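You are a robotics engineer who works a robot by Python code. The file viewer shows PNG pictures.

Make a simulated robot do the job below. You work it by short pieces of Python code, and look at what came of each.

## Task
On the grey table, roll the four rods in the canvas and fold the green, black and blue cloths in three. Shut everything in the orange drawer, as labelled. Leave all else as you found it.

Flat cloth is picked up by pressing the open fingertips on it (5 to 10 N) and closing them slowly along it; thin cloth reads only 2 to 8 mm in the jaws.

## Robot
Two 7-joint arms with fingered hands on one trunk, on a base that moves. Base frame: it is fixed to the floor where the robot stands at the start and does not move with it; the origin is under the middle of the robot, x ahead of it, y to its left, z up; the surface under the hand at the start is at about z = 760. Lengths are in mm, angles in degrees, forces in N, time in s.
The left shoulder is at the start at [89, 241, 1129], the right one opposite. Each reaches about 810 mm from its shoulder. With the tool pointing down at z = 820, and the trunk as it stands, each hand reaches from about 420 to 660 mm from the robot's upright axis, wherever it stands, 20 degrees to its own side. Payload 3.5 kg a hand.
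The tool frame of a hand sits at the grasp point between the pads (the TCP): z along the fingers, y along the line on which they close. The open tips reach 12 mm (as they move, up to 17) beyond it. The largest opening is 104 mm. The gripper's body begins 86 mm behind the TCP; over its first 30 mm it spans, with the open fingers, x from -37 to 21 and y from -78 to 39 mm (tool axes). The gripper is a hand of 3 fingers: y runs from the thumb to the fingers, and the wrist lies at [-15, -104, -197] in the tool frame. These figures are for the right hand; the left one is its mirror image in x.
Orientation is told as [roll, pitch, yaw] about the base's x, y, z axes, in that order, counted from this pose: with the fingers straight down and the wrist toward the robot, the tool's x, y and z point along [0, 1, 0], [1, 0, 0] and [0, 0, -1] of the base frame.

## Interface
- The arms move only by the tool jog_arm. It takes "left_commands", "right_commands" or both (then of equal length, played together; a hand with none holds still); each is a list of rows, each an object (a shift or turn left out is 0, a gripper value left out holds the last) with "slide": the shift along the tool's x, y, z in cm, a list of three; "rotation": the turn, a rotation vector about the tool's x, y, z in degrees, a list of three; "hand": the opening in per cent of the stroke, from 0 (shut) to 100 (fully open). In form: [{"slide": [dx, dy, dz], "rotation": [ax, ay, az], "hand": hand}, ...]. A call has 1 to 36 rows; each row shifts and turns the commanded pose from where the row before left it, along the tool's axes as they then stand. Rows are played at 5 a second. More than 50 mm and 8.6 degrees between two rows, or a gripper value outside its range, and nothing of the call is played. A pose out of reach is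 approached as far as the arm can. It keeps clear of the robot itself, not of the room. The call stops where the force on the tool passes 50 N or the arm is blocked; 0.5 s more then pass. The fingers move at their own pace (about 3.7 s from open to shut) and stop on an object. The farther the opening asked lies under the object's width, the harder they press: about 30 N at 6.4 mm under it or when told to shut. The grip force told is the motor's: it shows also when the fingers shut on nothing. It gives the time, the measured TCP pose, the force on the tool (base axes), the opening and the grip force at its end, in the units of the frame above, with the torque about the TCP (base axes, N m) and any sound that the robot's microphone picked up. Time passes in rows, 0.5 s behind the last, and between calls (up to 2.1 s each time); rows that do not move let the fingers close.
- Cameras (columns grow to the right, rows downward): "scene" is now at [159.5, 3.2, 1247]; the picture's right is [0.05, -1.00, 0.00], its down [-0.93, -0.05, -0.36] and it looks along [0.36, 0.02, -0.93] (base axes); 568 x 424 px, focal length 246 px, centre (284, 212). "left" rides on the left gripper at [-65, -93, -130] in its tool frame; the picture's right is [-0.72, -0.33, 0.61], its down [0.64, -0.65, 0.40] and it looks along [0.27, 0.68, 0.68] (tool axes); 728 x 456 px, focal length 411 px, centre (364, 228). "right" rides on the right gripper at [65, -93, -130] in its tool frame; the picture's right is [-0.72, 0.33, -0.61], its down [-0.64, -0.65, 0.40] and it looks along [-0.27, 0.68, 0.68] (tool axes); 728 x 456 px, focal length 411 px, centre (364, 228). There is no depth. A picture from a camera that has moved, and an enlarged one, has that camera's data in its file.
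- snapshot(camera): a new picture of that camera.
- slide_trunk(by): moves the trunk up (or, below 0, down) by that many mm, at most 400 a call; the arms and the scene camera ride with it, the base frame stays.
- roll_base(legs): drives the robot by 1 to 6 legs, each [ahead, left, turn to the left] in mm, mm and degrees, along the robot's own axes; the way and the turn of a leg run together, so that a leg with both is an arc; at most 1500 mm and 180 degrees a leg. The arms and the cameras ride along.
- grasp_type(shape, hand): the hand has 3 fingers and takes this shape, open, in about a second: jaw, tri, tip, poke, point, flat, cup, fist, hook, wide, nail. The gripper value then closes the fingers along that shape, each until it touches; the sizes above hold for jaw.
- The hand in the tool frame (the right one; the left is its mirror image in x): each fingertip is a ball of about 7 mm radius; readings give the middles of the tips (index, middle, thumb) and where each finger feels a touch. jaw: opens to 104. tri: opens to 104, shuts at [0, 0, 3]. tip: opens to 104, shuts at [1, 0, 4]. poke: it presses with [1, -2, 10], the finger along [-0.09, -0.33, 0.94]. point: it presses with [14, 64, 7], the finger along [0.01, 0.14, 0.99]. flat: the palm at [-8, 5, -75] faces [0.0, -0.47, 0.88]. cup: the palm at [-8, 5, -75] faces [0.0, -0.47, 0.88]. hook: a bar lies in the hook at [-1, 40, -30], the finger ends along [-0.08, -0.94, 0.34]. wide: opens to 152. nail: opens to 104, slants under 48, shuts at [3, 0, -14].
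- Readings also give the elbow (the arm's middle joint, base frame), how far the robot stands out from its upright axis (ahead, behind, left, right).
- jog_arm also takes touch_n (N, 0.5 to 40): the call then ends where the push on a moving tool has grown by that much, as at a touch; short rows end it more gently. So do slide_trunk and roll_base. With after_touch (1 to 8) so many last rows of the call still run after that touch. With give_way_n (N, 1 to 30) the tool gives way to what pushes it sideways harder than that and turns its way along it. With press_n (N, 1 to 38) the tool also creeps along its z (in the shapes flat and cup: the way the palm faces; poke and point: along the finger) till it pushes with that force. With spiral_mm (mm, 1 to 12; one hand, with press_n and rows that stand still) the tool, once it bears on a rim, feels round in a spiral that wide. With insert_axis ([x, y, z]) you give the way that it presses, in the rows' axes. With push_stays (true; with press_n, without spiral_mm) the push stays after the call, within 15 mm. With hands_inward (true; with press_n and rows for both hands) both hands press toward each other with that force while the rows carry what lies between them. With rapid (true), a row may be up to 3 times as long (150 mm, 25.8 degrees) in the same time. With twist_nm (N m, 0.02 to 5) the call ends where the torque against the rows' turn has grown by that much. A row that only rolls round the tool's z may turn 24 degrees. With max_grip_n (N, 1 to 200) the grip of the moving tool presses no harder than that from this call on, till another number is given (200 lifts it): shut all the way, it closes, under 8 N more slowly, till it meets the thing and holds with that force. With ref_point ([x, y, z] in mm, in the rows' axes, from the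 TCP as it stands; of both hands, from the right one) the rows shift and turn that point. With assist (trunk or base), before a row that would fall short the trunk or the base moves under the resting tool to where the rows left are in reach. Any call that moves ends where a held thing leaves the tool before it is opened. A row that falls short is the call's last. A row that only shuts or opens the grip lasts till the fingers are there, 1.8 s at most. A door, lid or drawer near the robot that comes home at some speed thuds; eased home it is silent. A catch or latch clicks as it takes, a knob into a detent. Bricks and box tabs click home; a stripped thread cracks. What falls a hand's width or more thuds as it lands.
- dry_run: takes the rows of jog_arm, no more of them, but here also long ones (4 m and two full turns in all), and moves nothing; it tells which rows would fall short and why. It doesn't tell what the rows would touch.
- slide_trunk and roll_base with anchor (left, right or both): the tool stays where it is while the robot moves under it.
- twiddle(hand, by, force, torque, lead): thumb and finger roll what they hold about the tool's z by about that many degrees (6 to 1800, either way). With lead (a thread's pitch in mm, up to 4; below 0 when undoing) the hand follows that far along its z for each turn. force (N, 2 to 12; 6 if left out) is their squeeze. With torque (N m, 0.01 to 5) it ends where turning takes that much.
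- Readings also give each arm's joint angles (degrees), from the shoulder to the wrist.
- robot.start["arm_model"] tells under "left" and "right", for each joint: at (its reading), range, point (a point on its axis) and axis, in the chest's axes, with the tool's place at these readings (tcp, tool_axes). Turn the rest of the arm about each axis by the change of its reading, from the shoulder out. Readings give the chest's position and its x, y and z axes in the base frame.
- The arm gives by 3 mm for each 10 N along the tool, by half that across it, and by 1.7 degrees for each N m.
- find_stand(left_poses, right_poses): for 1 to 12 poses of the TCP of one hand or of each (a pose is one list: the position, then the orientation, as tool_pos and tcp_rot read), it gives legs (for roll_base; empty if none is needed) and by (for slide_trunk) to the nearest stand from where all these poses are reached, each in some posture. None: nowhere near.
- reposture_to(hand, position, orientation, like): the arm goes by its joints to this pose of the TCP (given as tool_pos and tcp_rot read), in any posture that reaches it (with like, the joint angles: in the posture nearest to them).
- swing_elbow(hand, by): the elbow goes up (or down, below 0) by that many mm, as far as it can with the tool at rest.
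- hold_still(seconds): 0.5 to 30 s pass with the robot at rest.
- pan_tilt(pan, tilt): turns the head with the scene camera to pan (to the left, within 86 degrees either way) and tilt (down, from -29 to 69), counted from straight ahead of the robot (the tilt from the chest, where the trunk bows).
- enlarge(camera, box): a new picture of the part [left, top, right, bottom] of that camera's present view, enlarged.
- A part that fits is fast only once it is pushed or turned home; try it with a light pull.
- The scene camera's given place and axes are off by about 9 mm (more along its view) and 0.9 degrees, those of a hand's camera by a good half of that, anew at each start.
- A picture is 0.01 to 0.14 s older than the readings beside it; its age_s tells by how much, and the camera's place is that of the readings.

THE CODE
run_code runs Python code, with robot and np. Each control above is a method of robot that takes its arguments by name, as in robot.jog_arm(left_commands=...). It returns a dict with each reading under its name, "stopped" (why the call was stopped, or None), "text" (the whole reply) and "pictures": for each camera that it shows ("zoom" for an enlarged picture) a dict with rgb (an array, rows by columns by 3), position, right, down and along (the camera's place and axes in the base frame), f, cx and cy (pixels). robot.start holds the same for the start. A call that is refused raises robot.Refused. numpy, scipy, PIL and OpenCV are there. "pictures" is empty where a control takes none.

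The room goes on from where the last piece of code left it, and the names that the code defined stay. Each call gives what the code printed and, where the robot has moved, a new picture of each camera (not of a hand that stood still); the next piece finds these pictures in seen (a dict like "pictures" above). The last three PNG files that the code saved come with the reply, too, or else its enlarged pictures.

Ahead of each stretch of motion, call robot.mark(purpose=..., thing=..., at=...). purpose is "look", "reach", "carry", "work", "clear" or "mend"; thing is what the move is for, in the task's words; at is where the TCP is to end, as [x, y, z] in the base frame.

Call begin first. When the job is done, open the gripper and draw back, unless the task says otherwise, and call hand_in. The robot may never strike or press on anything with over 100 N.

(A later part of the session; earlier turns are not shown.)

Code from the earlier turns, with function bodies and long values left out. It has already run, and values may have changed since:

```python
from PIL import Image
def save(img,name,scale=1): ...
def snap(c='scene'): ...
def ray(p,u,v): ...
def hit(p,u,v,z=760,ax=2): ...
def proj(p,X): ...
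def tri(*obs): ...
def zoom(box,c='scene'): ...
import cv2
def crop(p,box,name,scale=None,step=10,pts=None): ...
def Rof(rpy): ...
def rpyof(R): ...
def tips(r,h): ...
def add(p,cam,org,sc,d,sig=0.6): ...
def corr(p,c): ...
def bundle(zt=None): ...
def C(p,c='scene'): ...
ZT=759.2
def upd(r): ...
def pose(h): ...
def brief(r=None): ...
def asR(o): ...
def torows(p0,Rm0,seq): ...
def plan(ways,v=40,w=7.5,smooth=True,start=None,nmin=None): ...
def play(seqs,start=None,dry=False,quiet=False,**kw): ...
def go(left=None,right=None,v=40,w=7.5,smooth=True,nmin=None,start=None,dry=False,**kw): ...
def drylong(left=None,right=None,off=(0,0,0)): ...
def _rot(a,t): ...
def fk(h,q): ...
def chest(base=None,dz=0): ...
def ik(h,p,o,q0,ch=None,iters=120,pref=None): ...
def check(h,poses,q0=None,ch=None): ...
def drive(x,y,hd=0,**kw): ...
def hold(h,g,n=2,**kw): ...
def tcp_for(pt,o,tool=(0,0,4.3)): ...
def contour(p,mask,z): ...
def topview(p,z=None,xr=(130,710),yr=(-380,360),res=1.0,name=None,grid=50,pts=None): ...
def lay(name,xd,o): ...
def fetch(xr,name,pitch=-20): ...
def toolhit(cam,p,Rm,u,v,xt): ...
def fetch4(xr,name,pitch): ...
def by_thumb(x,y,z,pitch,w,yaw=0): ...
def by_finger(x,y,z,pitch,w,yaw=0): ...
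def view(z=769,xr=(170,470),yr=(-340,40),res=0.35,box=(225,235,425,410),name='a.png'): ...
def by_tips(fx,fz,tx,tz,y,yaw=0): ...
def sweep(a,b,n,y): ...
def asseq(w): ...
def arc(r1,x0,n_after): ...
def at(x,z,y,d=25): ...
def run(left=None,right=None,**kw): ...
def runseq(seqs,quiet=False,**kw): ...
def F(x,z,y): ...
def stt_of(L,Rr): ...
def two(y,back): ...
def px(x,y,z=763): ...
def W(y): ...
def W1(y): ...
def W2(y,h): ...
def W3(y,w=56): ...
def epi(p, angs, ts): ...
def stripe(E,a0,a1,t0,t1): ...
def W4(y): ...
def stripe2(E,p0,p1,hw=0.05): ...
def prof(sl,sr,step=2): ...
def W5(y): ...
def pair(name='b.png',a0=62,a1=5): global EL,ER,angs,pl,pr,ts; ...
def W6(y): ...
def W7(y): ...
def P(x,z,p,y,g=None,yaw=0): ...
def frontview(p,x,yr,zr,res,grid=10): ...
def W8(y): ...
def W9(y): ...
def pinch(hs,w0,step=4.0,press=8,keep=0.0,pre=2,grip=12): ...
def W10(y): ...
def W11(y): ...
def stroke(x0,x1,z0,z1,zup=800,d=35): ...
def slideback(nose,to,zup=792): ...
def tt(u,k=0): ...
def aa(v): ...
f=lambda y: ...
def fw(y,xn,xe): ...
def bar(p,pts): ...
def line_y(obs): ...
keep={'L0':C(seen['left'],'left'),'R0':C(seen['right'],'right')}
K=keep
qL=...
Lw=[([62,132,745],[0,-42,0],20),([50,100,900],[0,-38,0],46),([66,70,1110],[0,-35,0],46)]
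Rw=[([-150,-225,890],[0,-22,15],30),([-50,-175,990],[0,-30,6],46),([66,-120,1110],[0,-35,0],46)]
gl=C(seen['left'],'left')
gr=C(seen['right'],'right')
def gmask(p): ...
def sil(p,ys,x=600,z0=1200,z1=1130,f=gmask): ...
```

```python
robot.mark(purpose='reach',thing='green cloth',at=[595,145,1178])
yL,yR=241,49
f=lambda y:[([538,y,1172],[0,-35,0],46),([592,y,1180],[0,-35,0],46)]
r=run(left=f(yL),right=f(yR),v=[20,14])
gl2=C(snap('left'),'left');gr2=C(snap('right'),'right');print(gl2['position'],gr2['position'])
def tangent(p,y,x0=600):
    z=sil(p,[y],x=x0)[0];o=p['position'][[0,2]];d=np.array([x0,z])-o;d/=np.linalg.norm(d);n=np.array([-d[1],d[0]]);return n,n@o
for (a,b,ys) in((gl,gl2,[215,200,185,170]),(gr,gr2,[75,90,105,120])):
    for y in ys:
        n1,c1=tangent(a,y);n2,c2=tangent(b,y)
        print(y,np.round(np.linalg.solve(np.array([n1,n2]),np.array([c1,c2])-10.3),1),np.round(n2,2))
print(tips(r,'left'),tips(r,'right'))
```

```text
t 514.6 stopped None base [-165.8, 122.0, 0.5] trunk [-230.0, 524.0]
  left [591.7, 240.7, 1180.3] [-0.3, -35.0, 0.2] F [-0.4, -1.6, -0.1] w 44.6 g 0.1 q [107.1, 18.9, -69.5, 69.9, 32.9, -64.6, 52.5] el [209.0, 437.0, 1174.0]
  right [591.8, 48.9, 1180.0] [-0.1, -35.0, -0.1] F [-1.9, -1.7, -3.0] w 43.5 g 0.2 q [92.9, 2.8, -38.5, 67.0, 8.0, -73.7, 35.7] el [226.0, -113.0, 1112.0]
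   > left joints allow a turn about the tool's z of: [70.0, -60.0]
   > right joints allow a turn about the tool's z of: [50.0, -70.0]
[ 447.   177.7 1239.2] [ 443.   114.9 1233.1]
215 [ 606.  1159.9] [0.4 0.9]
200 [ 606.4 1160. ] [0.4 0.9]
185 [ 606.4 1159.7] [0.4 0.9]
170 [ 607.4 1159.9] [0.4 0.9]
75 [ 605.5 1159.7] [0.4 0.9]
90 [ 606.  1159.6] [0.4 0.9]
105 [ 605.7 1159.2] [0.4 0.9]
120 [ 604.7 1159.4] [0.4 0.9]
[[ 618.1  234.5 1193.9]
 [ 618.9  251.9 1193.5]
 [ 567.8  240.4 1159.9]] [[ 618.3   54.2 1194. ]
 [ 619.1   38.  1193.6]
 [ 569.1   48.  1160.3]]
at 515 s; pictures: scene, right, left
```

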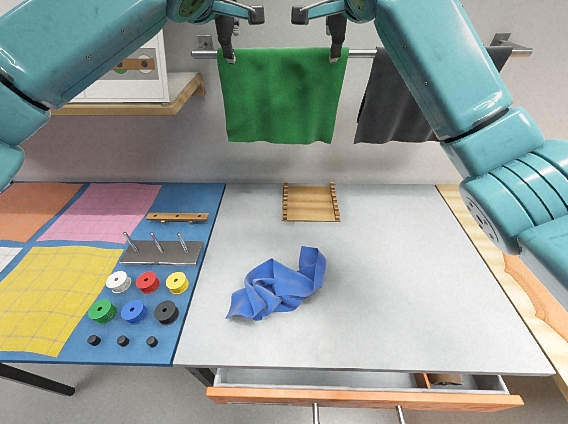

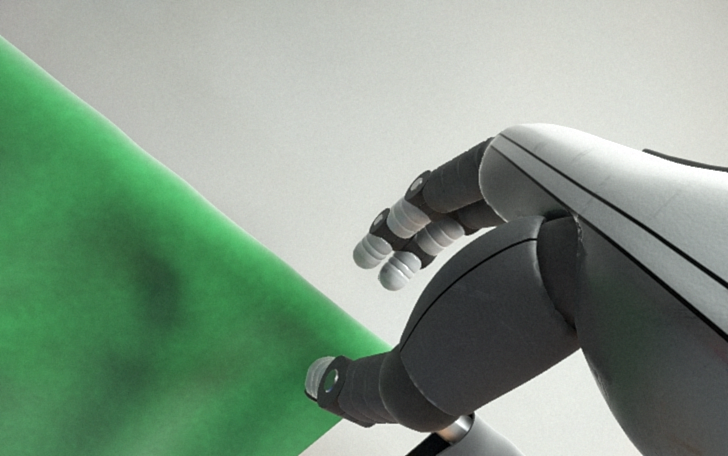

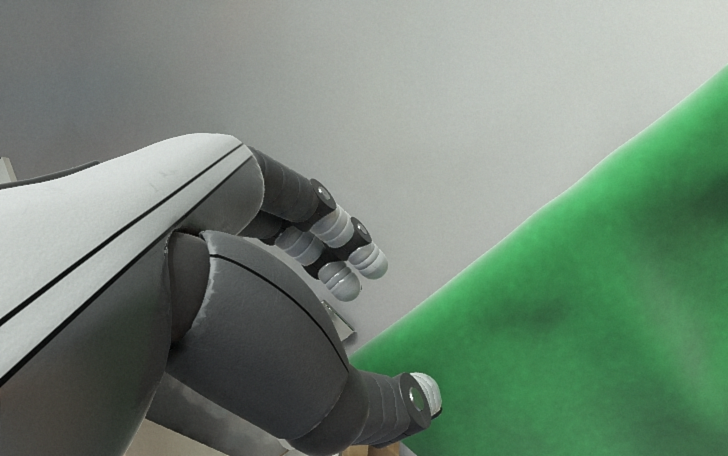

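```python
robot.mark(purpose='work',thing='green cloth (shift it on the rail)',at=[596,145,1146])
FO=np.array([26.8,0,13.7])
def ft(x,z,y,g=None): return (np.array([x,y,z])-FO,[0,-35,0],g)
f=lambda y:[ft(629,1183,y),ft(630,1160,y)]
r=run(left=f(yL),right=f(yR),v=10)
r=go(left=[ft(619,1160,yL)],right=[ft(619,1160,yR)],v=1.5,touch_n=3)
print(tips(r,'left'),tips(r,'right'))
```

```text
t 515.9 stopped None base [-165.8, 122.0, 0.5] trunk [-230.0, 524.0]
  left [602.5, 241.4, 1145.7] [0.4, -35.0, -0.1] F [-0.1, -1.0, 1.0] w 44.6 g 0.0 q [103.5, 18.8, -70.4, 69.4, 29.5, -61.7, 54.1] el [212.0, 437.0, 1155.0]
  right [602.7, 49.7, 1146.1] [-0.1, -35.1, 0.4] F [-1.8, -1.5, -2.5] w 43.5 g 0.0 q [89.1, 3.2, -39.2, 66.6, 6.4, -69.6, 36.6] el [225.0, -115.0, 1092.0]
   > left joints allow a turn about the tool's z of: [70.0, -60.0]
   > right joints allow a turn about the tool's z of: [50.0, -70.0]
t 518.3 stopped stopped in row 8 (left hand): the force on the tool changed by as much as was asked; the commanded pose now lies on the row's line, as far along as the tool got base [-165.8, 122.0, 0.5] trunk [-230.0, 524.0]
  left [593.7, 241.2, 1146.2] [-0.2, -35.0, 0.2] F [2.7, 0.4, 0.0] w 46.2 g 0.1 q [103.1, 20.2, -69.9, 72.8, 29.2, -63.6, 55.3] el [210.0, 443.0, 1153.0]
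  right [592.7, 48.4, 1146.1] [-0.1, -35.1, -0.2] F [1.2, 0.1, -0.3] w 44.3 g 0.1 q [88.0, 4.0, -39.2, 70.5, 5.8, -72.4, 37.3] el [224.0, -119.0, 1086.0]
   > left joints allow a turn about the tool's z of: [70.0, -70.0]
   > right joints allow a turn about the tool's z of: [60.0, -70.0]
   > stopped in row 8 (left hand): the force on the tool changed by as much as was asked; the commanded pose now lies on the row's line, as far along as the tool got
[[ 620.1  235.  1159.8]
 [ 620.9  252.1 1160.8]
 [ 569.8  240.9 1125.8]] [[ 619.2   53.7 1160.1]
 [ 620.    37.5 1159.7]
 [ 570.    47.6 1126.4]]
at 518 s; pictures: scene, right, left
```

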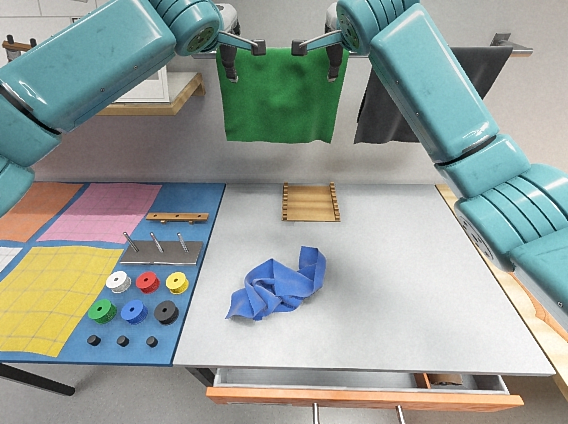

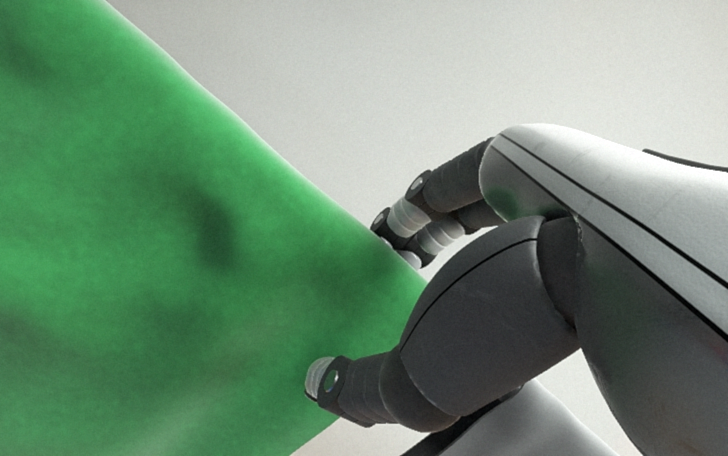

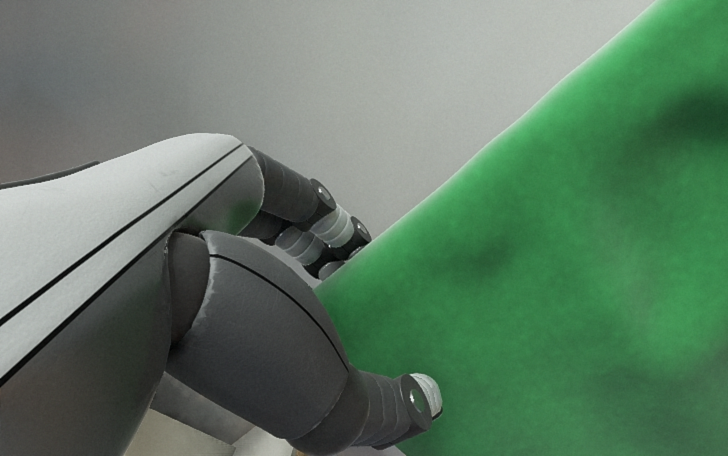

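```python
def arc(cx,cz,rho,a0,a1,y,step=10):
    n=int(round(abs(a1-a0)/step));return [ft(cx-rho*np.sin(np.radians(a)),cz+rho*np.cos(np.radians(a)),y) for a in np.linspace(a0,a1,n+1)]
Lw=arc(603,1160,15.0,-90,58,yL)+[ft(603-20,1160+13,yL),ft(603-12,1160+23,yL)]
Rw=arc(602.5,1160,15.0,-90,58,yR)+[ft(603-20,1160+13,yR),ft(603-12,1160+23,yR)]
r=run(left=Lw,right=Rw,v=10,nmin=[1]*len(Lw),smooth=False)
def bottom(p,ys,x=593,f=gmask,z0=860,z1=1000):
    m=cv2.GaussianBlur(f(p).astype(np.float32),(0,0),0.8);out=[]
    for y in ys:
        zs_=np.arange(z0,z1,0.2);uv=np.array([proj(p,[x,y,z]) for z in zs_])
        val=cv2.remap(m,(uv[:,0]-.5).astype(np.float32)[None],(uv[:,1]-.5).astype(np.float32)[None],cv2.INTER_LINEAR)[0]
        th=(val[:20].mean()+val[-20:].mean())/2;out.append(float(round(zs_[np.argmax(val>th)],1)))
    return out
zs=C(zoom([190,30,390,190]));Image.fromarray(zs['rgb']).resize((1136,848),Image.BICUBIC).save('b.png')
print(bottom(zs,[270,230,190,150,110,70,40]))
```

```text
t 523.8 stopped None base [-165.8, 122.0, 0.5] trunk [-230.0, 524.0]
  left [563.4, 241.4, 1169.2] [0.4, -34.9, -0.2] F [-0.5, 0.1, -0.8] w 45.4 g 0.0 q [104.4, 22.7, -67.9, 80.8, 30.5, -70.4, 55.3] el [205.0, 457.0, 1160.0]
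  right [563.9, 48.7, 1170.1] [0.3, -34.9, -0.1] F [-0.1, -0.4, -0.6] w 46.2 g 0.0 q [88.3, 4.8, -37.7, 78.0, 6.9, -79.7, 36.6] el [224.0, -124.0, 1088.0]
   > left joints allow a turn about the tool's z of: [80.0, -80.0]
   > right joints allow a turn about the tool's z of: [70.0, -90.0]
[932.4, 932.8, 939.6, 933.0, 931.4, 937.0, 939.2]
at 524 s; pictures: scene, right, left, b.png
```

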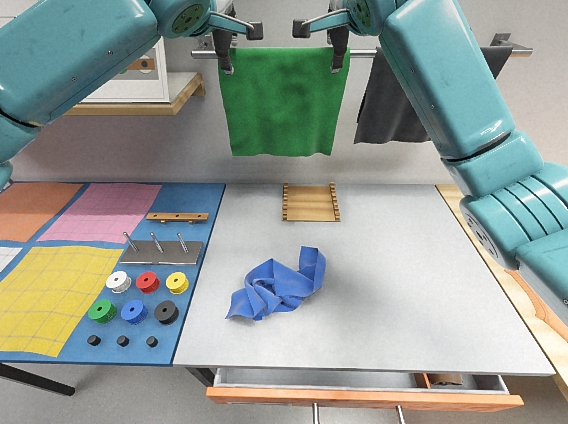

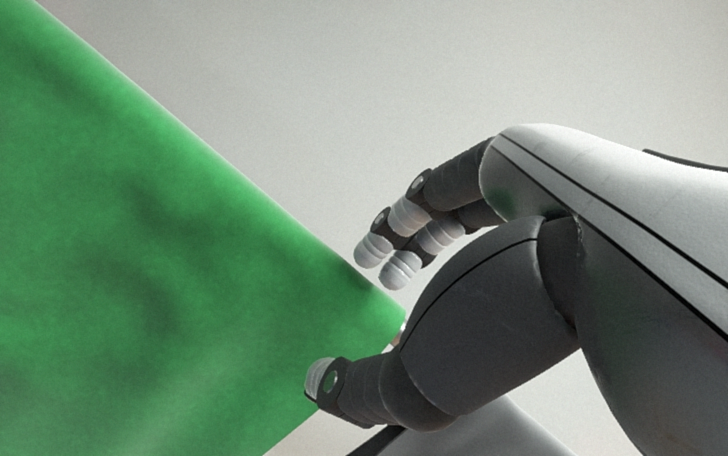

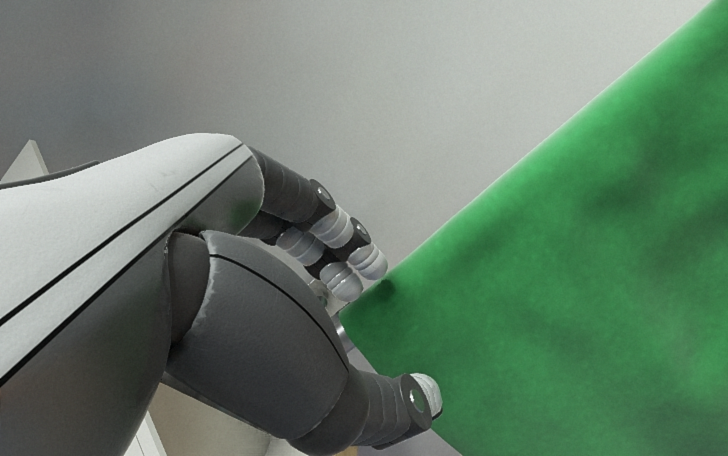

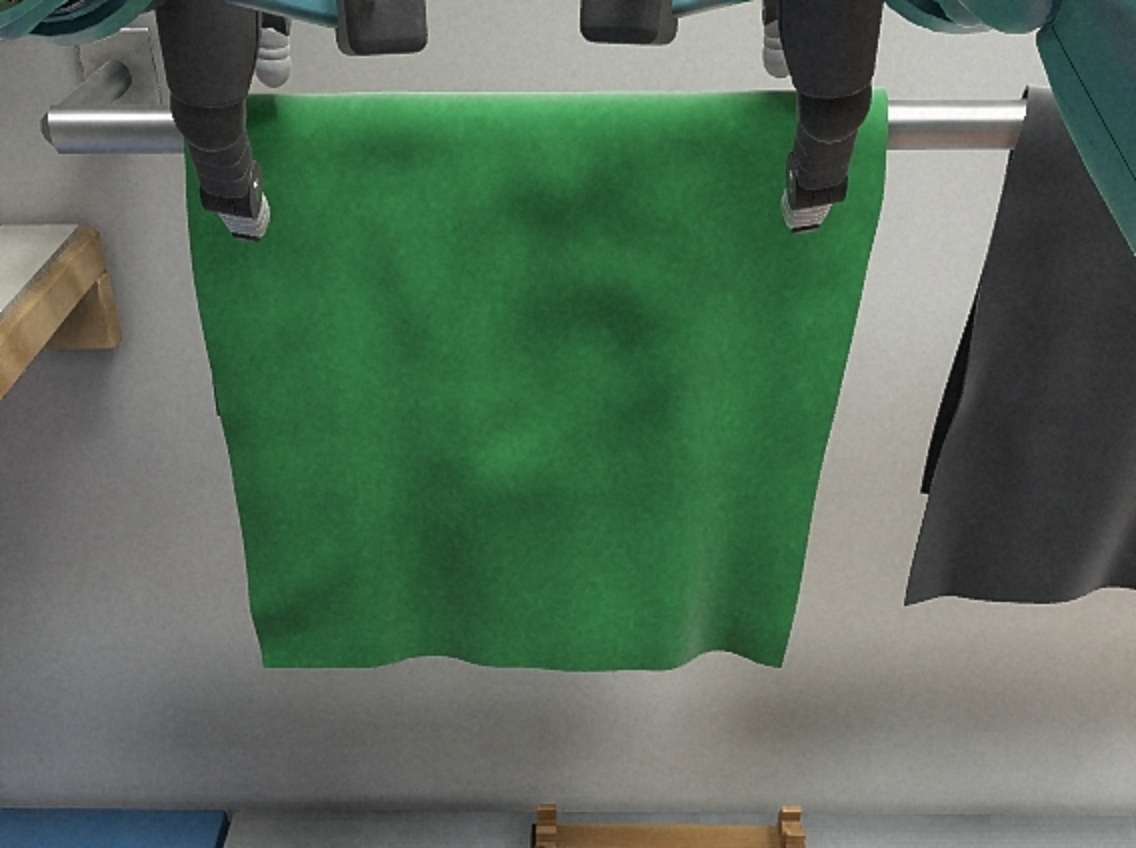

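```python
print(hit(zs,218/2,415/2,614,0),hit(zs,262/2,667/2,593,0),hit(zs,783/2,667/2,593,0),hit(zs,186/2,140/2,594,0),hit(zs,887/2,130/2,594,0))
print('black',hit(zs,921/2,492/2,614,0),hit(zs,905/2,605/2,590,0),hit(zs,1018/2,120/2,594,0))
print('rail',hit(zs,950/2,101/2,603,0),hit(zs,950/2,149/2,603,0))
```

```text
[ 614.   284.  1048.4] [593.  279.2 933.1] [593.   22.9 933.6] [ 594.   272.1 1158.3] [ 594.    12.7 1160.1]
black [ 614.   -32.7 1012.7] [590.  -29.3 969. ] [ 594.   -34.4 1163. ]
rail [ 603.   -10.7 1167.2] [ 603.   -13.9 1151.8]
at 524 s; pictures: none, as the robot has not moved
```

```python
robot.mark(purpose='reach',thing='green cloth',at=[601,145,1163])
Rp=Rof([0,-35,0]);ty=Rp[:,1];tz=Rp[:,2]
def clampway(cx,y,a0=-100):
    c=np.array([cx,y,1160.0])
    w=[ft(cx+8,1184,y),ft(cx+21,1174,y),ft(cx+21,1158,y)]+arc(cx,1160,15.3,a0,-55,y,step=11)
    for g in (40,35,30,25,20):
        w.append((c+ty*(15.8-(g/2+7.2))*(1 if g>20 else 0)-3.6*tz,[0,-35,0],g))
    return w
Lw=clampway(603,yL);Rw=clampway(602.5,yR)
r=run(left=Lw,right=Rw,v=9,nmin=[1]*len(Lw),smooth=False,max_grip_n=9)
r=hold(['left','right'],0,1,max_grip_n=9);brief();print(tips(r,'left'),tips(r,'right'))
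zs=C(zoom([190,30,390,190]));Image.fromarray(zs['rgb']).resize((1136,848),Image.BICUBIC).save('b.png')
print(bottom(zs,[270,230,190,150,110,70,40]))
```

```text
t 527.4 stopped None base [-165.8, 122.0, 0.5] trunk [-230.0, 524.0]
  left [600.7, 240.1, 1163.6] [-0.2, -34.9, -0.3] F [0.2, 0.5, -0.8] w 22.0 g 3.1 q [104.7, 18.2, -68.4, 68.4, 31.2, -62.5, 51.6] el [212.0, 434.0, 1162.0]
  right [600.5, 49.9, 1163.1] [0.3, -35.0, -0.1] F [0.2, -0.3, -0.2] w 21.3 g 9.0 q [90.8, 2.0, -37.3, 65.6, 6.4, -71.0, 35.2] el [226.0, -109.0, 1101.0]
   > left joints allow a turn about the tool's z of: [70.0, -60.0]
   > right joints allow a turn about the tool's z of: [50.0, -70.0]
t 528.6 stopped None base [-165.8, 122.0, 0.5] trunk [-230.0, 524.0]
  left [600.7, 240.3, 1166.0] [-0.3, -35.2, -0.3] F [2.1, 0.4, 2.9] w 9.7 g 8.8 q [104.8, 18.2, -68.3, 68.3, 31.1, -62.4, 51.6] el [212.0, 434.0, 1162.0]
  right [600.5, 49.7, 1164.1] [0.3, -35.1, 0.0] F [1.8, -0.3, 1.9] w 17.5 g 8.6 q [90.9, 2.1, -37.3, 65.6, 6.4, -70.9, 35.1] el [226.0, -109.0, 1102.0]
   > left_mean force: [1.54, 0.06, 2.13]
   > left_touch: [[-7.5, 8.5, 6.2], -, -]
   > right_mean force: [1.14, -0.29, 1.71]
   > right_touch: [-, -, [1.1, -6.7, 3.4]]
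   > left joints allow a turn about the tool's z of: [70.0, -60.0]
   > right joints allow a turn about the tool's z of: [50.0, -70.0]
[[ 615.1  233.3 1170.6]
 [ 615.6  251.7 1171.2]
 [ 591.1  240.1 1154.8]] [[ 615.5   56.2 1171. ]
 [ 615.6   38.4 1169.7]
 [ 590.9   50.9 1154.3]]
[924.0, 924.8, 931.0, 926.0, 926.2, 937.0, 935.2]
at 529 s; pictures: scene, right, left, b.png
```

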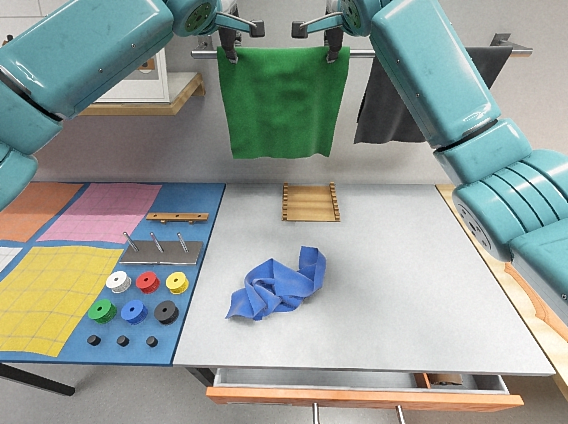

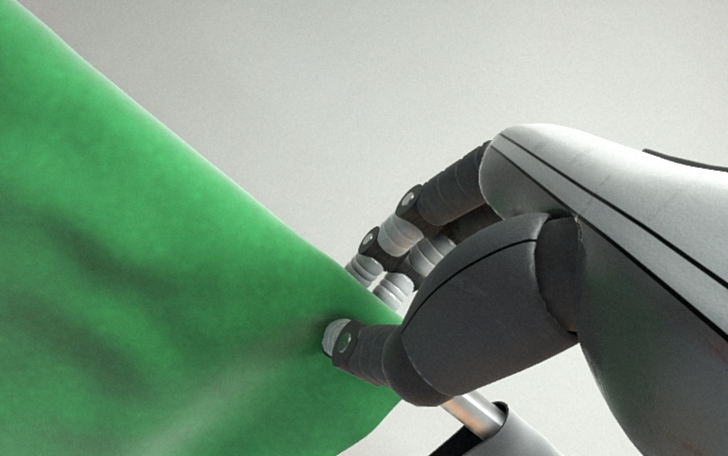

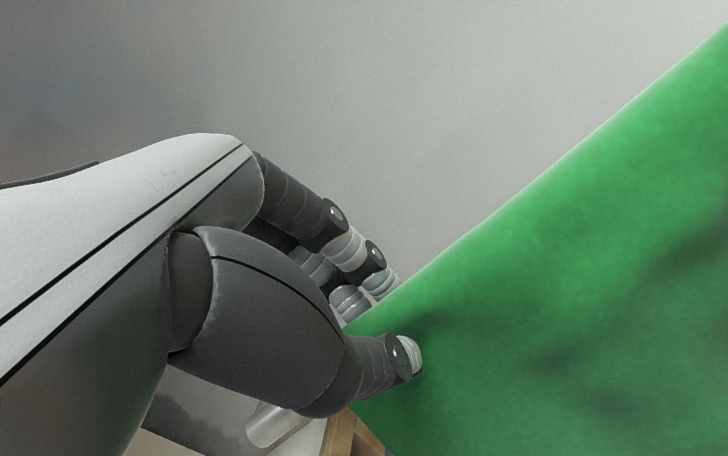

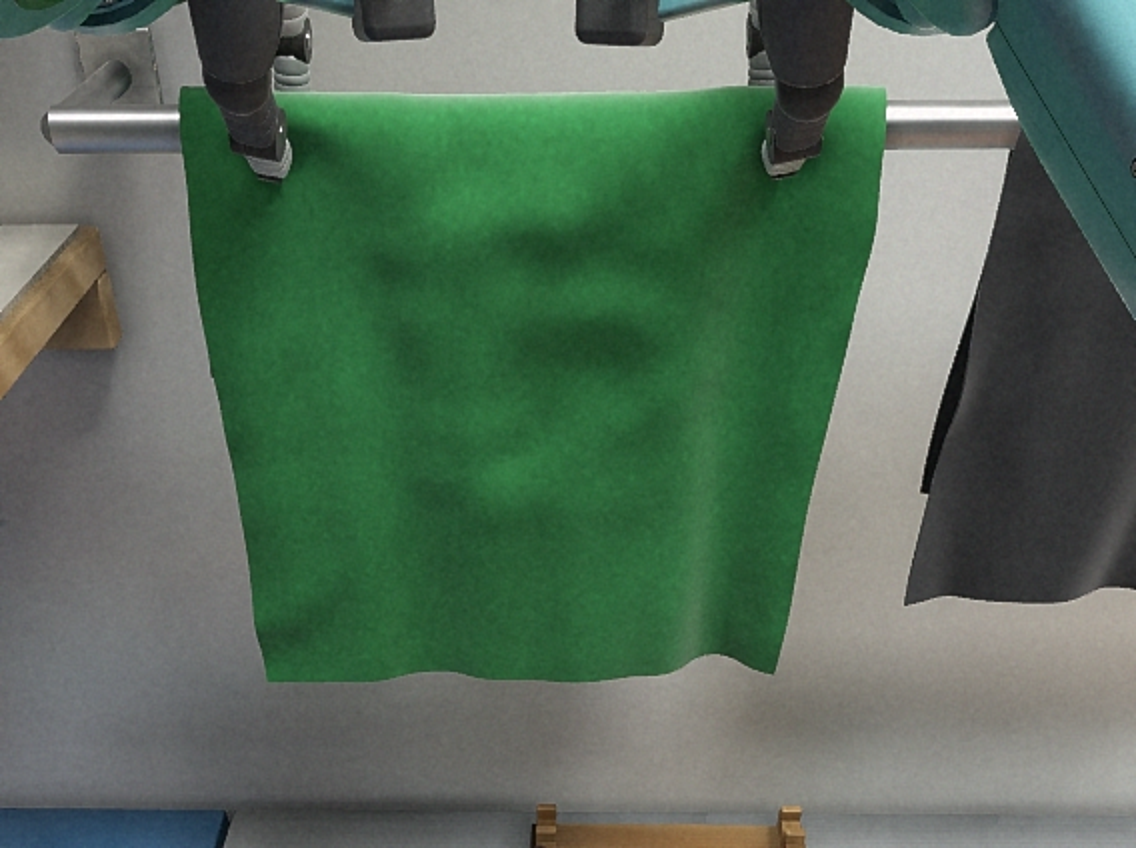

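```python
robot.mark(purpose='carry',thing='green cloth',at=[585,145,1188])
def pluck():
    rows=[{'slide':[0,0,-0.15]} for _ in range(12)]+[{'slide':[0,0,-0.3]} for _ in range(3)]
    return upd(robot.jog_arm(left_commands=rows,right_commands=rows,max_grip_n=12))
r=pluck();brief();print(tips(r,'left'),tips(r,'right'))
zs=C(zoom([190,30,390,190]));Image.fromarray(zs['rgb']).resize((1136,848),Image.BICUBIC).save('b.png')
```

```text
t 531.9 stopped None base [-165.8, 122.0, 0.5] trunk [-230.0, 524.0]
  left [585.1, 240.1, 1186.1] [-0.2, -35.0, -0.3] F [0.8, -0.4, -1.2] w 2.3 g 11.6 q [106.4, 19.2, -67.1, 71.7, 32.5, -66.3, 51.2] el [209.0, 439.0, 1171.0]
  right [585.0, 49.6, 1185.6] [0.3, -35.0, -0.1] F [0.0, 0.4, -0.8] w 7.0 g 11.4 q [92.2, 2.3, -36.4, 69.0, 7.2, -75.4, 34.4] el [226.0, -111.0, 1109.0]
   > left joints allow a turn about the tool's z of: [70.0, -60.0]
   > right joints allow a turn about the tool's z of: [60.0, -70.0]
[[ 592.4  232.6 1186.5]
 [ 592.2  251.5 1187.4]
 [ 581.4  241.6 1182.4]] [[ 593.4   55.7 1188.2]
 [ 590.8   38.9 1187.5]
 [ 580.9   49.4 1181.6]]
at 532 s; pictures: scene, right, left, b.png
```

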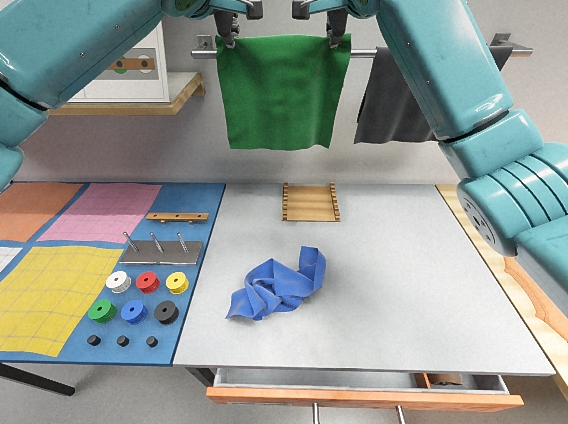

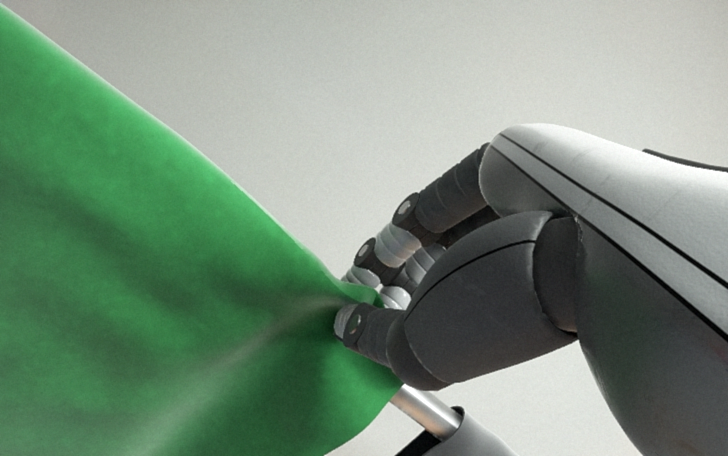

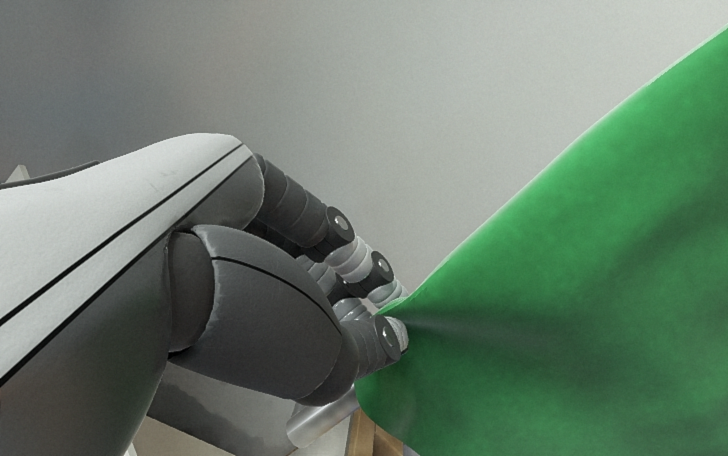

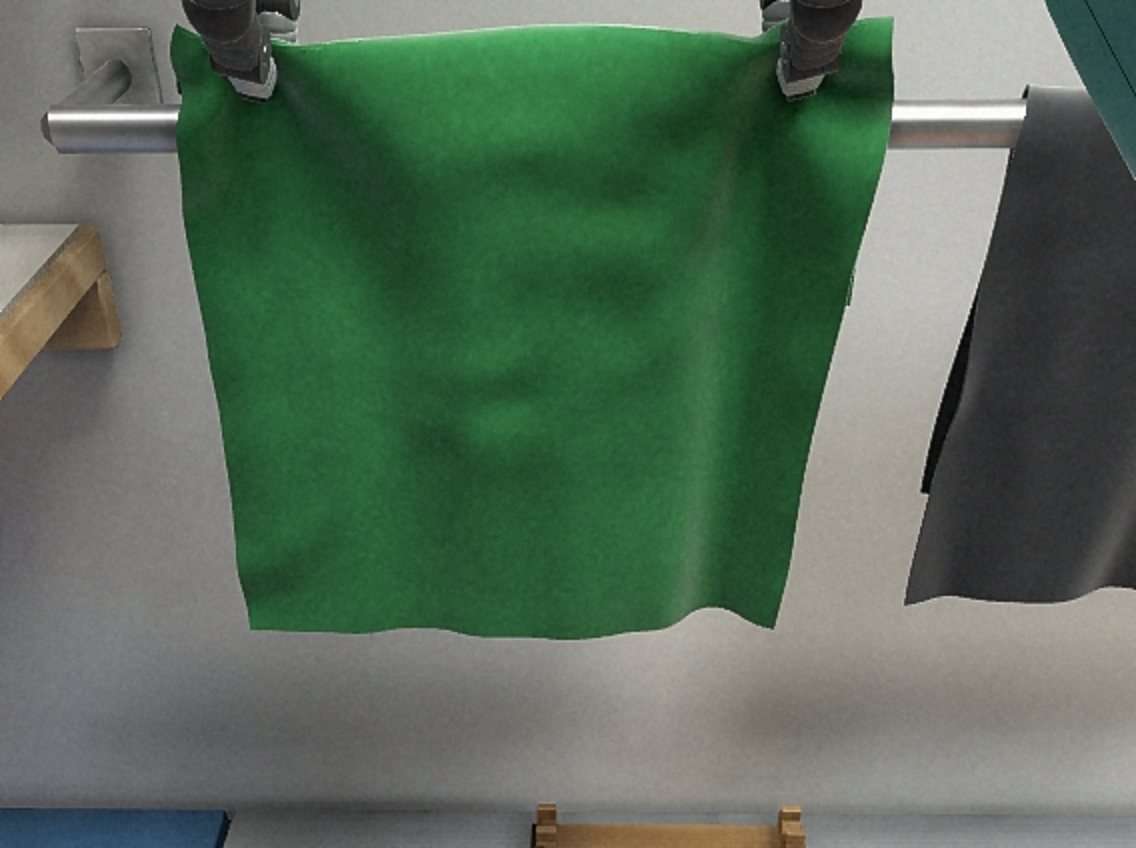

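```python
robot.mark(purpose='carry',thing='green cloth',at=[305,-182,1030])
f=lambda y:[([565,y,1225],[0,-37,0],None),([525,y,1258],[0,-40,0],None),([480,y,1245],[0,-38,0],None),([425,y,1150],[0,-28,0],None),([395,y,1075],[0,-18,0],None)]
r=run(left=f(241.5),right=f(48.5),v=[12,14,16,26,24])
zs=C(zoom([160,60,420,255]));Image.fromarray(zs['rgb']).resize((1136,848),Image.BICUBIC).save('b.png')
```

```text
t 536.6 stopped None base [-165.8, 122.0, 0.5] trunk [-230.0, 524.0]
  left [395.5, 241.0, 1075.1] [0.3, -17.9, 0.1] F [0.2, -1.1, -0.4] w 0.6 g 12.5 q [98.2, 34.0, -67.0, 118.0, 43.2, -97.3, 70.4] el [182.0, 511.0, 1132.0]
  right [395.3, 47.9, 1074.8] [-0.1, -18.0, 0.0] F [0.0, 0.3, 0.2] w 6.8 g 11.9 q [80.8, 16.0, -47.2, 115.2, 23.1, -112.6, 54.9] el [209.0, -179.0, 1050.0]
   > left joints allow a turn about the tool's z of: [220.0, -110.0]
   > right joints allow a turn about the tool's z of: [110.0, -220.0]
at 537 s; pictures: scene, right, left, b.png
```

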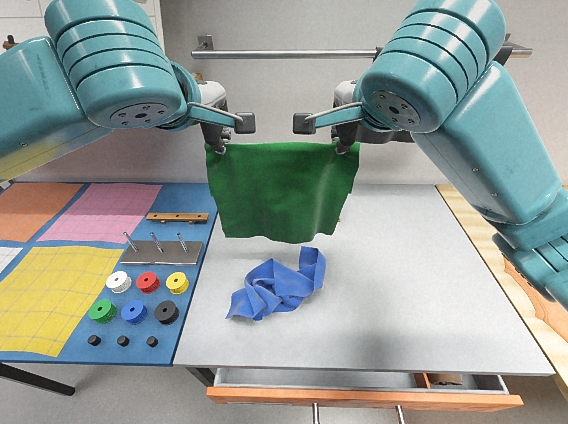

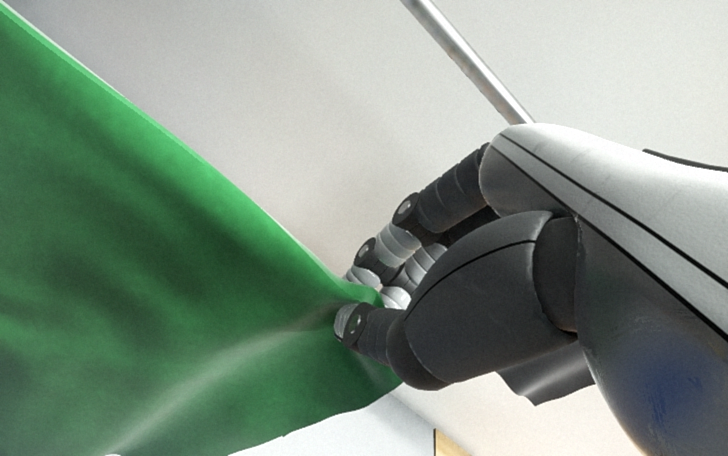

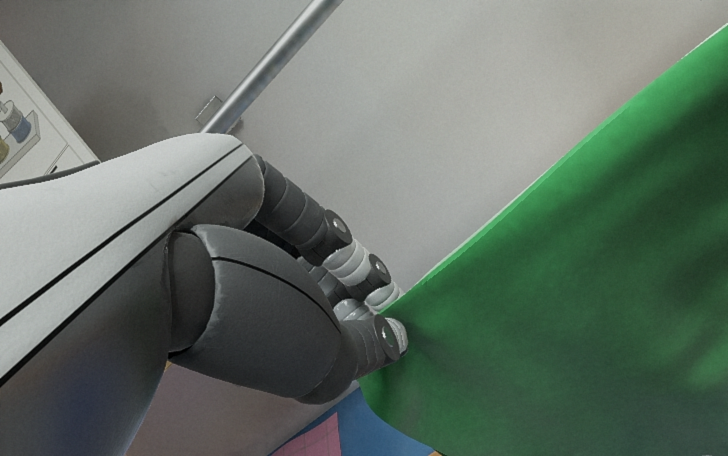

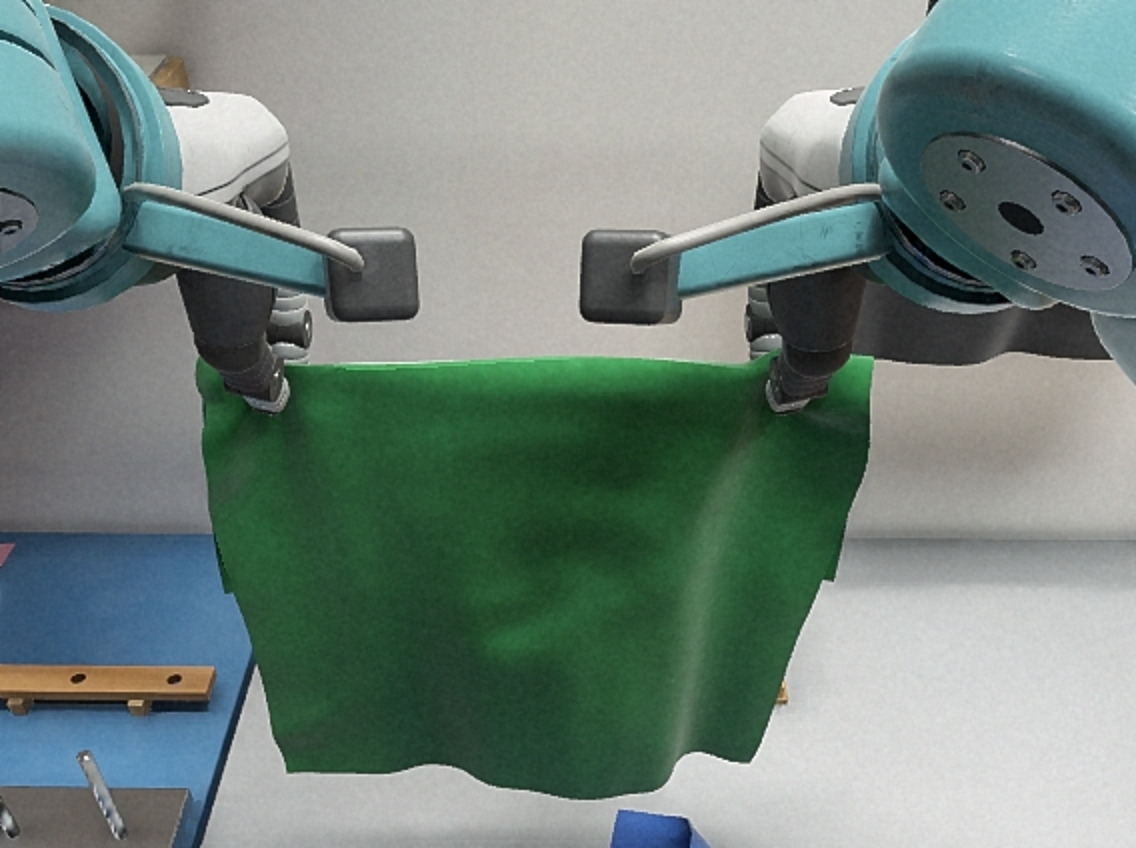

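```python
for x in(390,400,410):
    print(x,[np.round(hit(zs,u/2,v/2,x,0))[1:] for u,v in[(225,593),(835,581),(287,772),(751,762),(590,798),(440,764),(540,360)]])
print('rail check',tri((C(seen['left'],'left'),300,38),(C(seen['right'],'right'),415,5)) if 0 else '')
drive(-250,-190);brief()
zs=C(zoom([160,60,420,255]));Image.fromarray(zs['rgb']).resize((1136,848),Image.BICUBIC).save('b.png')
```

```text
390 [array([280., 971.]), array([ 13., 979.]), array([275., 846.]), array([ 33., 857.]), array([115., 826.]), array([194., 853.]), array([ 139., 1085.])]
400 [array([285., 962.]), array([ 10., 971.]), array([279., 834.]), array([ 31., 845.]), array([115., 813.]), array([196., 841.]), array([ 140., 1079.])]
410 [array([289., 953.]), array([  6., 962.]), array([283., 821.]), array([ 28., 833.]), array([115., 800.]), array([197., 829.]), array([ 140., 1074.])]
rail check 
t 540.4 stopped None base [-249.5, -199.2, 0.5] trunk [-231.0, 523.0]
  left [312.7, -86.4, 1074.7] [-0.2, -17.9, 0.0] F [-0.5, -0.8, -0.2] w 0.6 g 11.7 q [98.1, 34.0, -66.9, 118.1, 43.1, -97.1, 70.6] el [100.0, 185.0, 1131.0]
  right [311.0, -279.3, 1075.0] [-0.1, -18.0, -0.2] F [0.2, 0.3, 0.0] w 6.8 g 12.0 q [80.8, 16.0, -47.2, 115.3, 23.2, -112.7, 54.9] el [124.0, -506.0, 1050.0]
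at 540 s; pictures: scene, right, left, b.png
```

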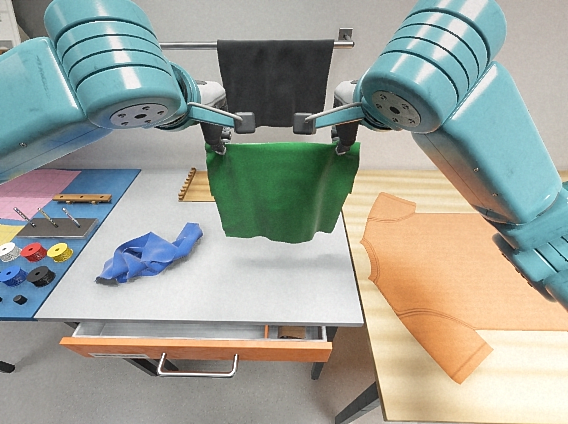

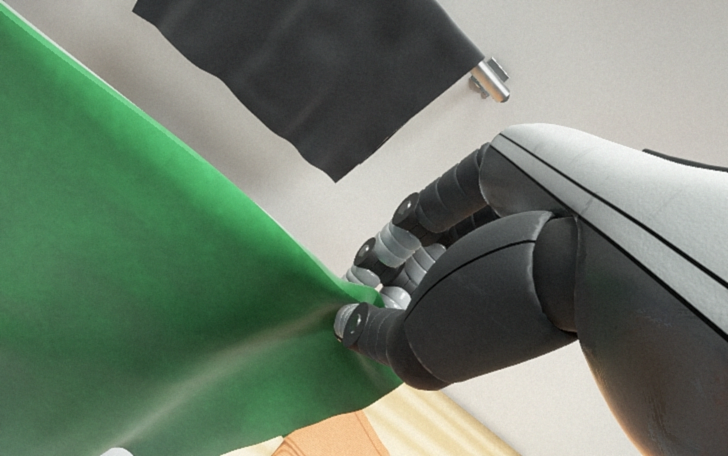

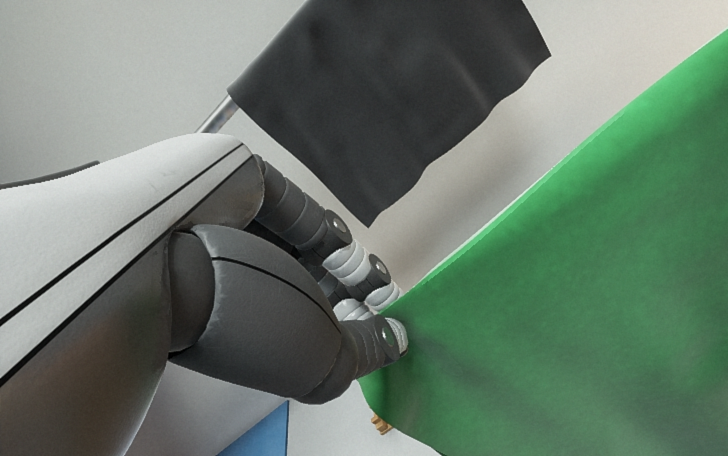

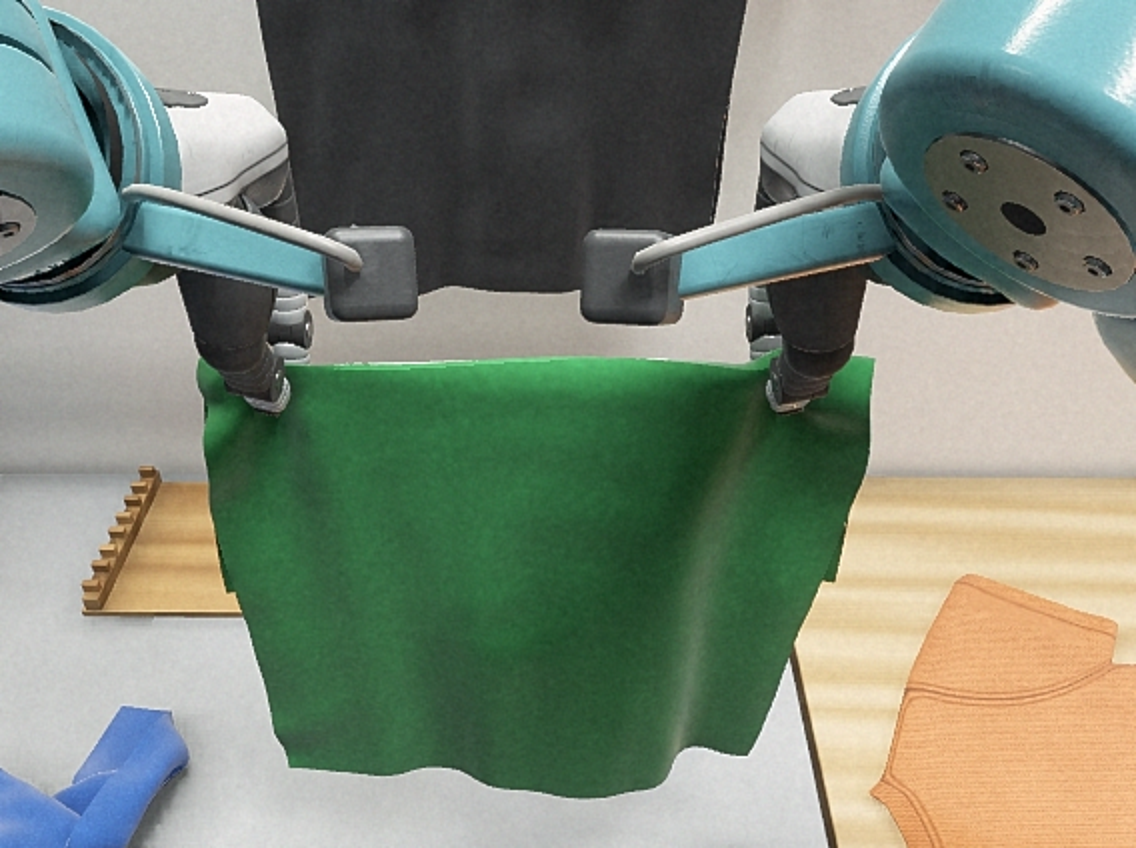

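```python
robot.mark(purpose='work',thing='green cloth',at=[174,-183,884])
yL,yR=-86.5,-279.5;xe=300
def lay(pts): return [P(x,ZT+h,p,yL) for x,h,p in pts],[P(x,ZT+h,p,yR) for x,h,p in pts]
Lw,Rw=lay([(xe+8,252,-15),(xe-6,230,-13),(xe-126,122,-2)])
go(left=Lw,right=Rw,v=[20,14,14],dry=True)
r=run(left=Lw,right=Rw,v=[20,14,14])
view(z=761,xr=(130,430),yr=(-370,0),box=(170,230,380,390))
```

```text
17 rows: every row is in reach
left fingertips at the last pose, as now bent (base frame): [[181.0, -93.0, 880.0], [181.0, -76.0, 881.0], [168.0, -86.0, 882.0]]
right fingertips at the last pose, as now bent (base frame): [[182.0, -274.0, 882.0], [180.0, -291.0, 883.0], [168.0, -280.0, 883.0]]
t 544.9 stopped None base [-249.4, -206.7, 0.5] trunk [-231.0, 523.0]
  left [173.4, -86.7, 884.1] [0.0, -1.9, 0.0] F [0.4, -1.5, 0.4] w 0.6 g 12.5 q [76.2, 38.9, -79.0, 139.3, 34.0, -102.7, 88.0] el [66.0, 204.0, 1032.0]
  right [174.2, -279.4, 884.4] [-0.1, -2.2, 0.0] F [0.5, 0.4, 0.3] w 6.8 g 12.4 q [60.7, 24.8, -65.3, 135.1, 21.9, -115.3, 76.1] el [65.0, -547.0, 958.0]
   > left joints allow a turn about the tool's z of: [260.0, -70.0]
   > right joints allow a turn about the tool's z of: [0.0, -260.0]
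at 545 s; pictures: scene, right, left, a.png
```

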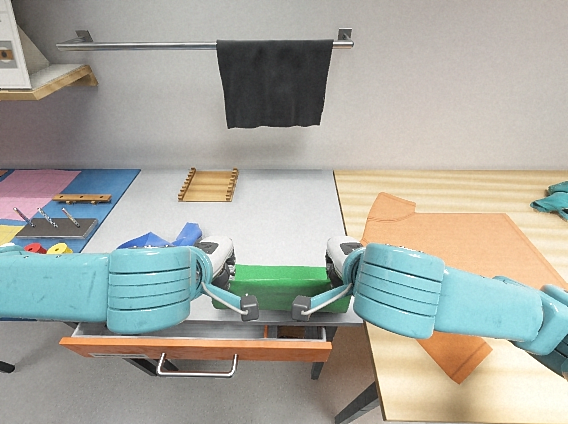

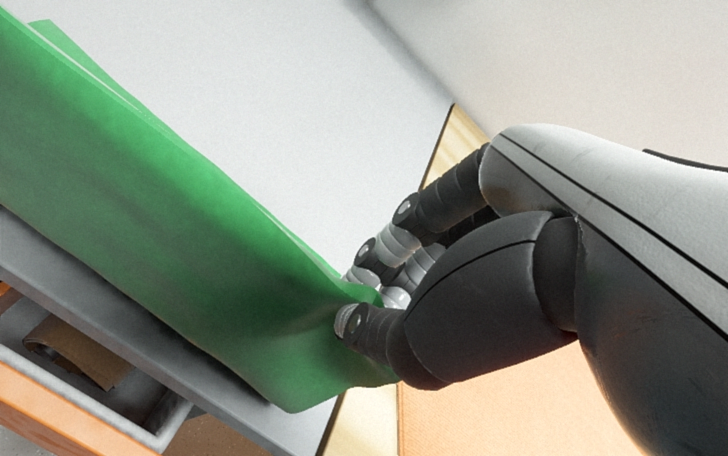

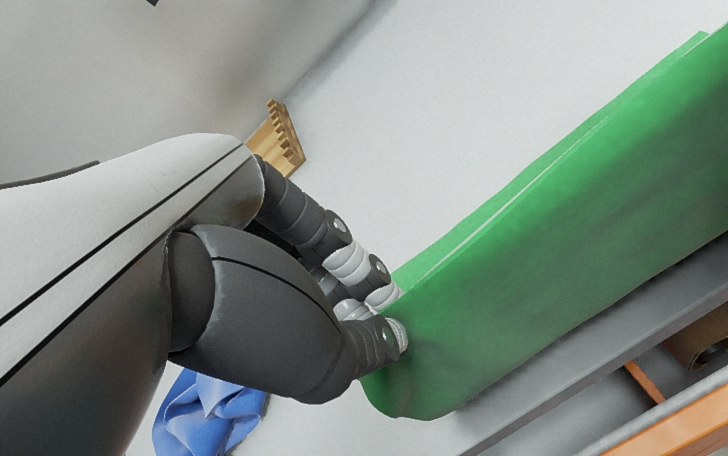

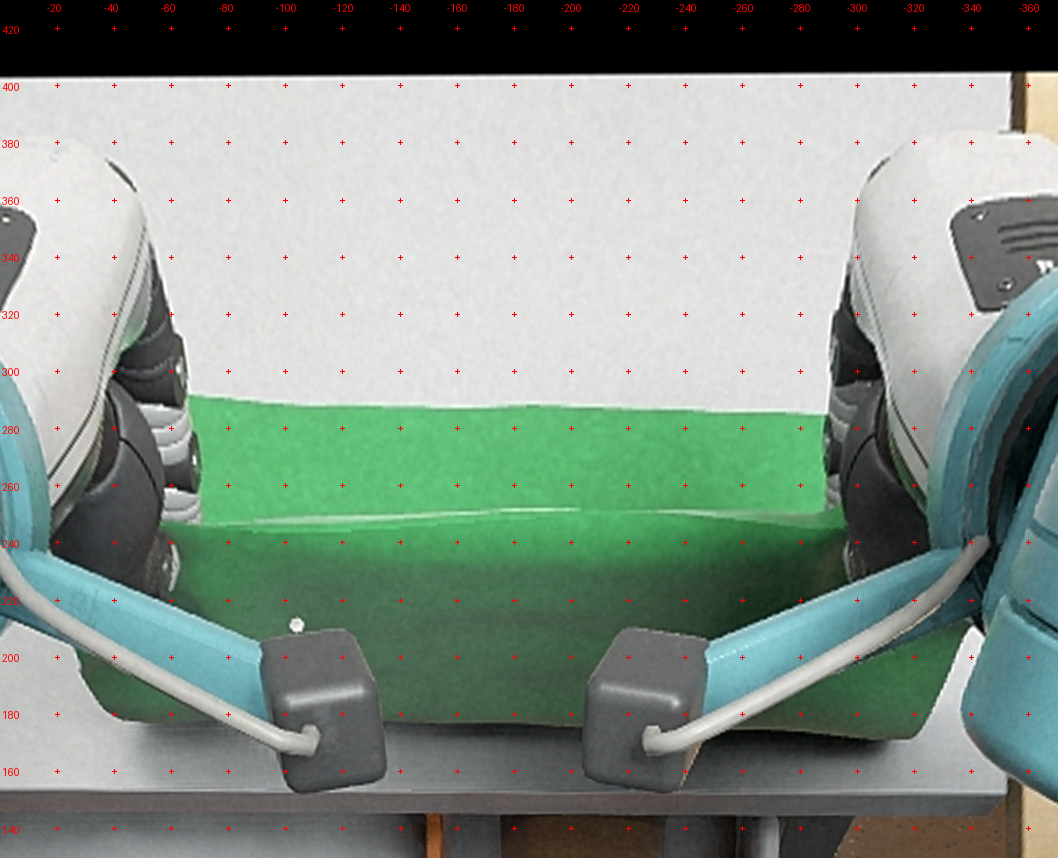

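```python
robot.mark(purpose='work',thing='green cloth',at=[282,-183,776])
Lw,Rw=lay([(178,111,0),(193,101,4),(235,71,14),(265,41,24),(281,16,30)])
r=run(left=Lw,right=Rw,v=[8,9,12,11,8])
view(z=764,xr=(130,430),yr=(-370,0),box=(170,230,380,390))
pair('b.png')
```

```text
t 548.6 stopped None base [-249.4, -206.6, 0.5] trunk [-231.0, 523.0]
  left [282.8, -87.0, 778.3] [-0.1, 29.7, -0.2] F [0.0, -2.3, 0.8] w 0.8 g 12.3 q [75.8, 23.6, -75.7, 78.9, 61.1, -84.4, 52.4] el [99.0, 132.0, 1018.0]
  right [281.5, -279.5, 778.1] [0.1, 30.1, 0.2] F [-0.1, 0.2, 0.7] w 6.8 g 12.0 q [65.1, 13.1, -57.2, 75.6, 44.8, -95.4, 48.0] el [91.0, -489.0, 971.0]
   > left joints allow a turn about the tool's z of: [80.0, -70.0]
   > right joints allow a turn about the tool's z of: [60.0, -80.0]
[ 272.8 -149.7  933.9] [ 266.5 -214.4  935.4]
at 549 s; pictures: scene, right, left, a.png, b.png
```

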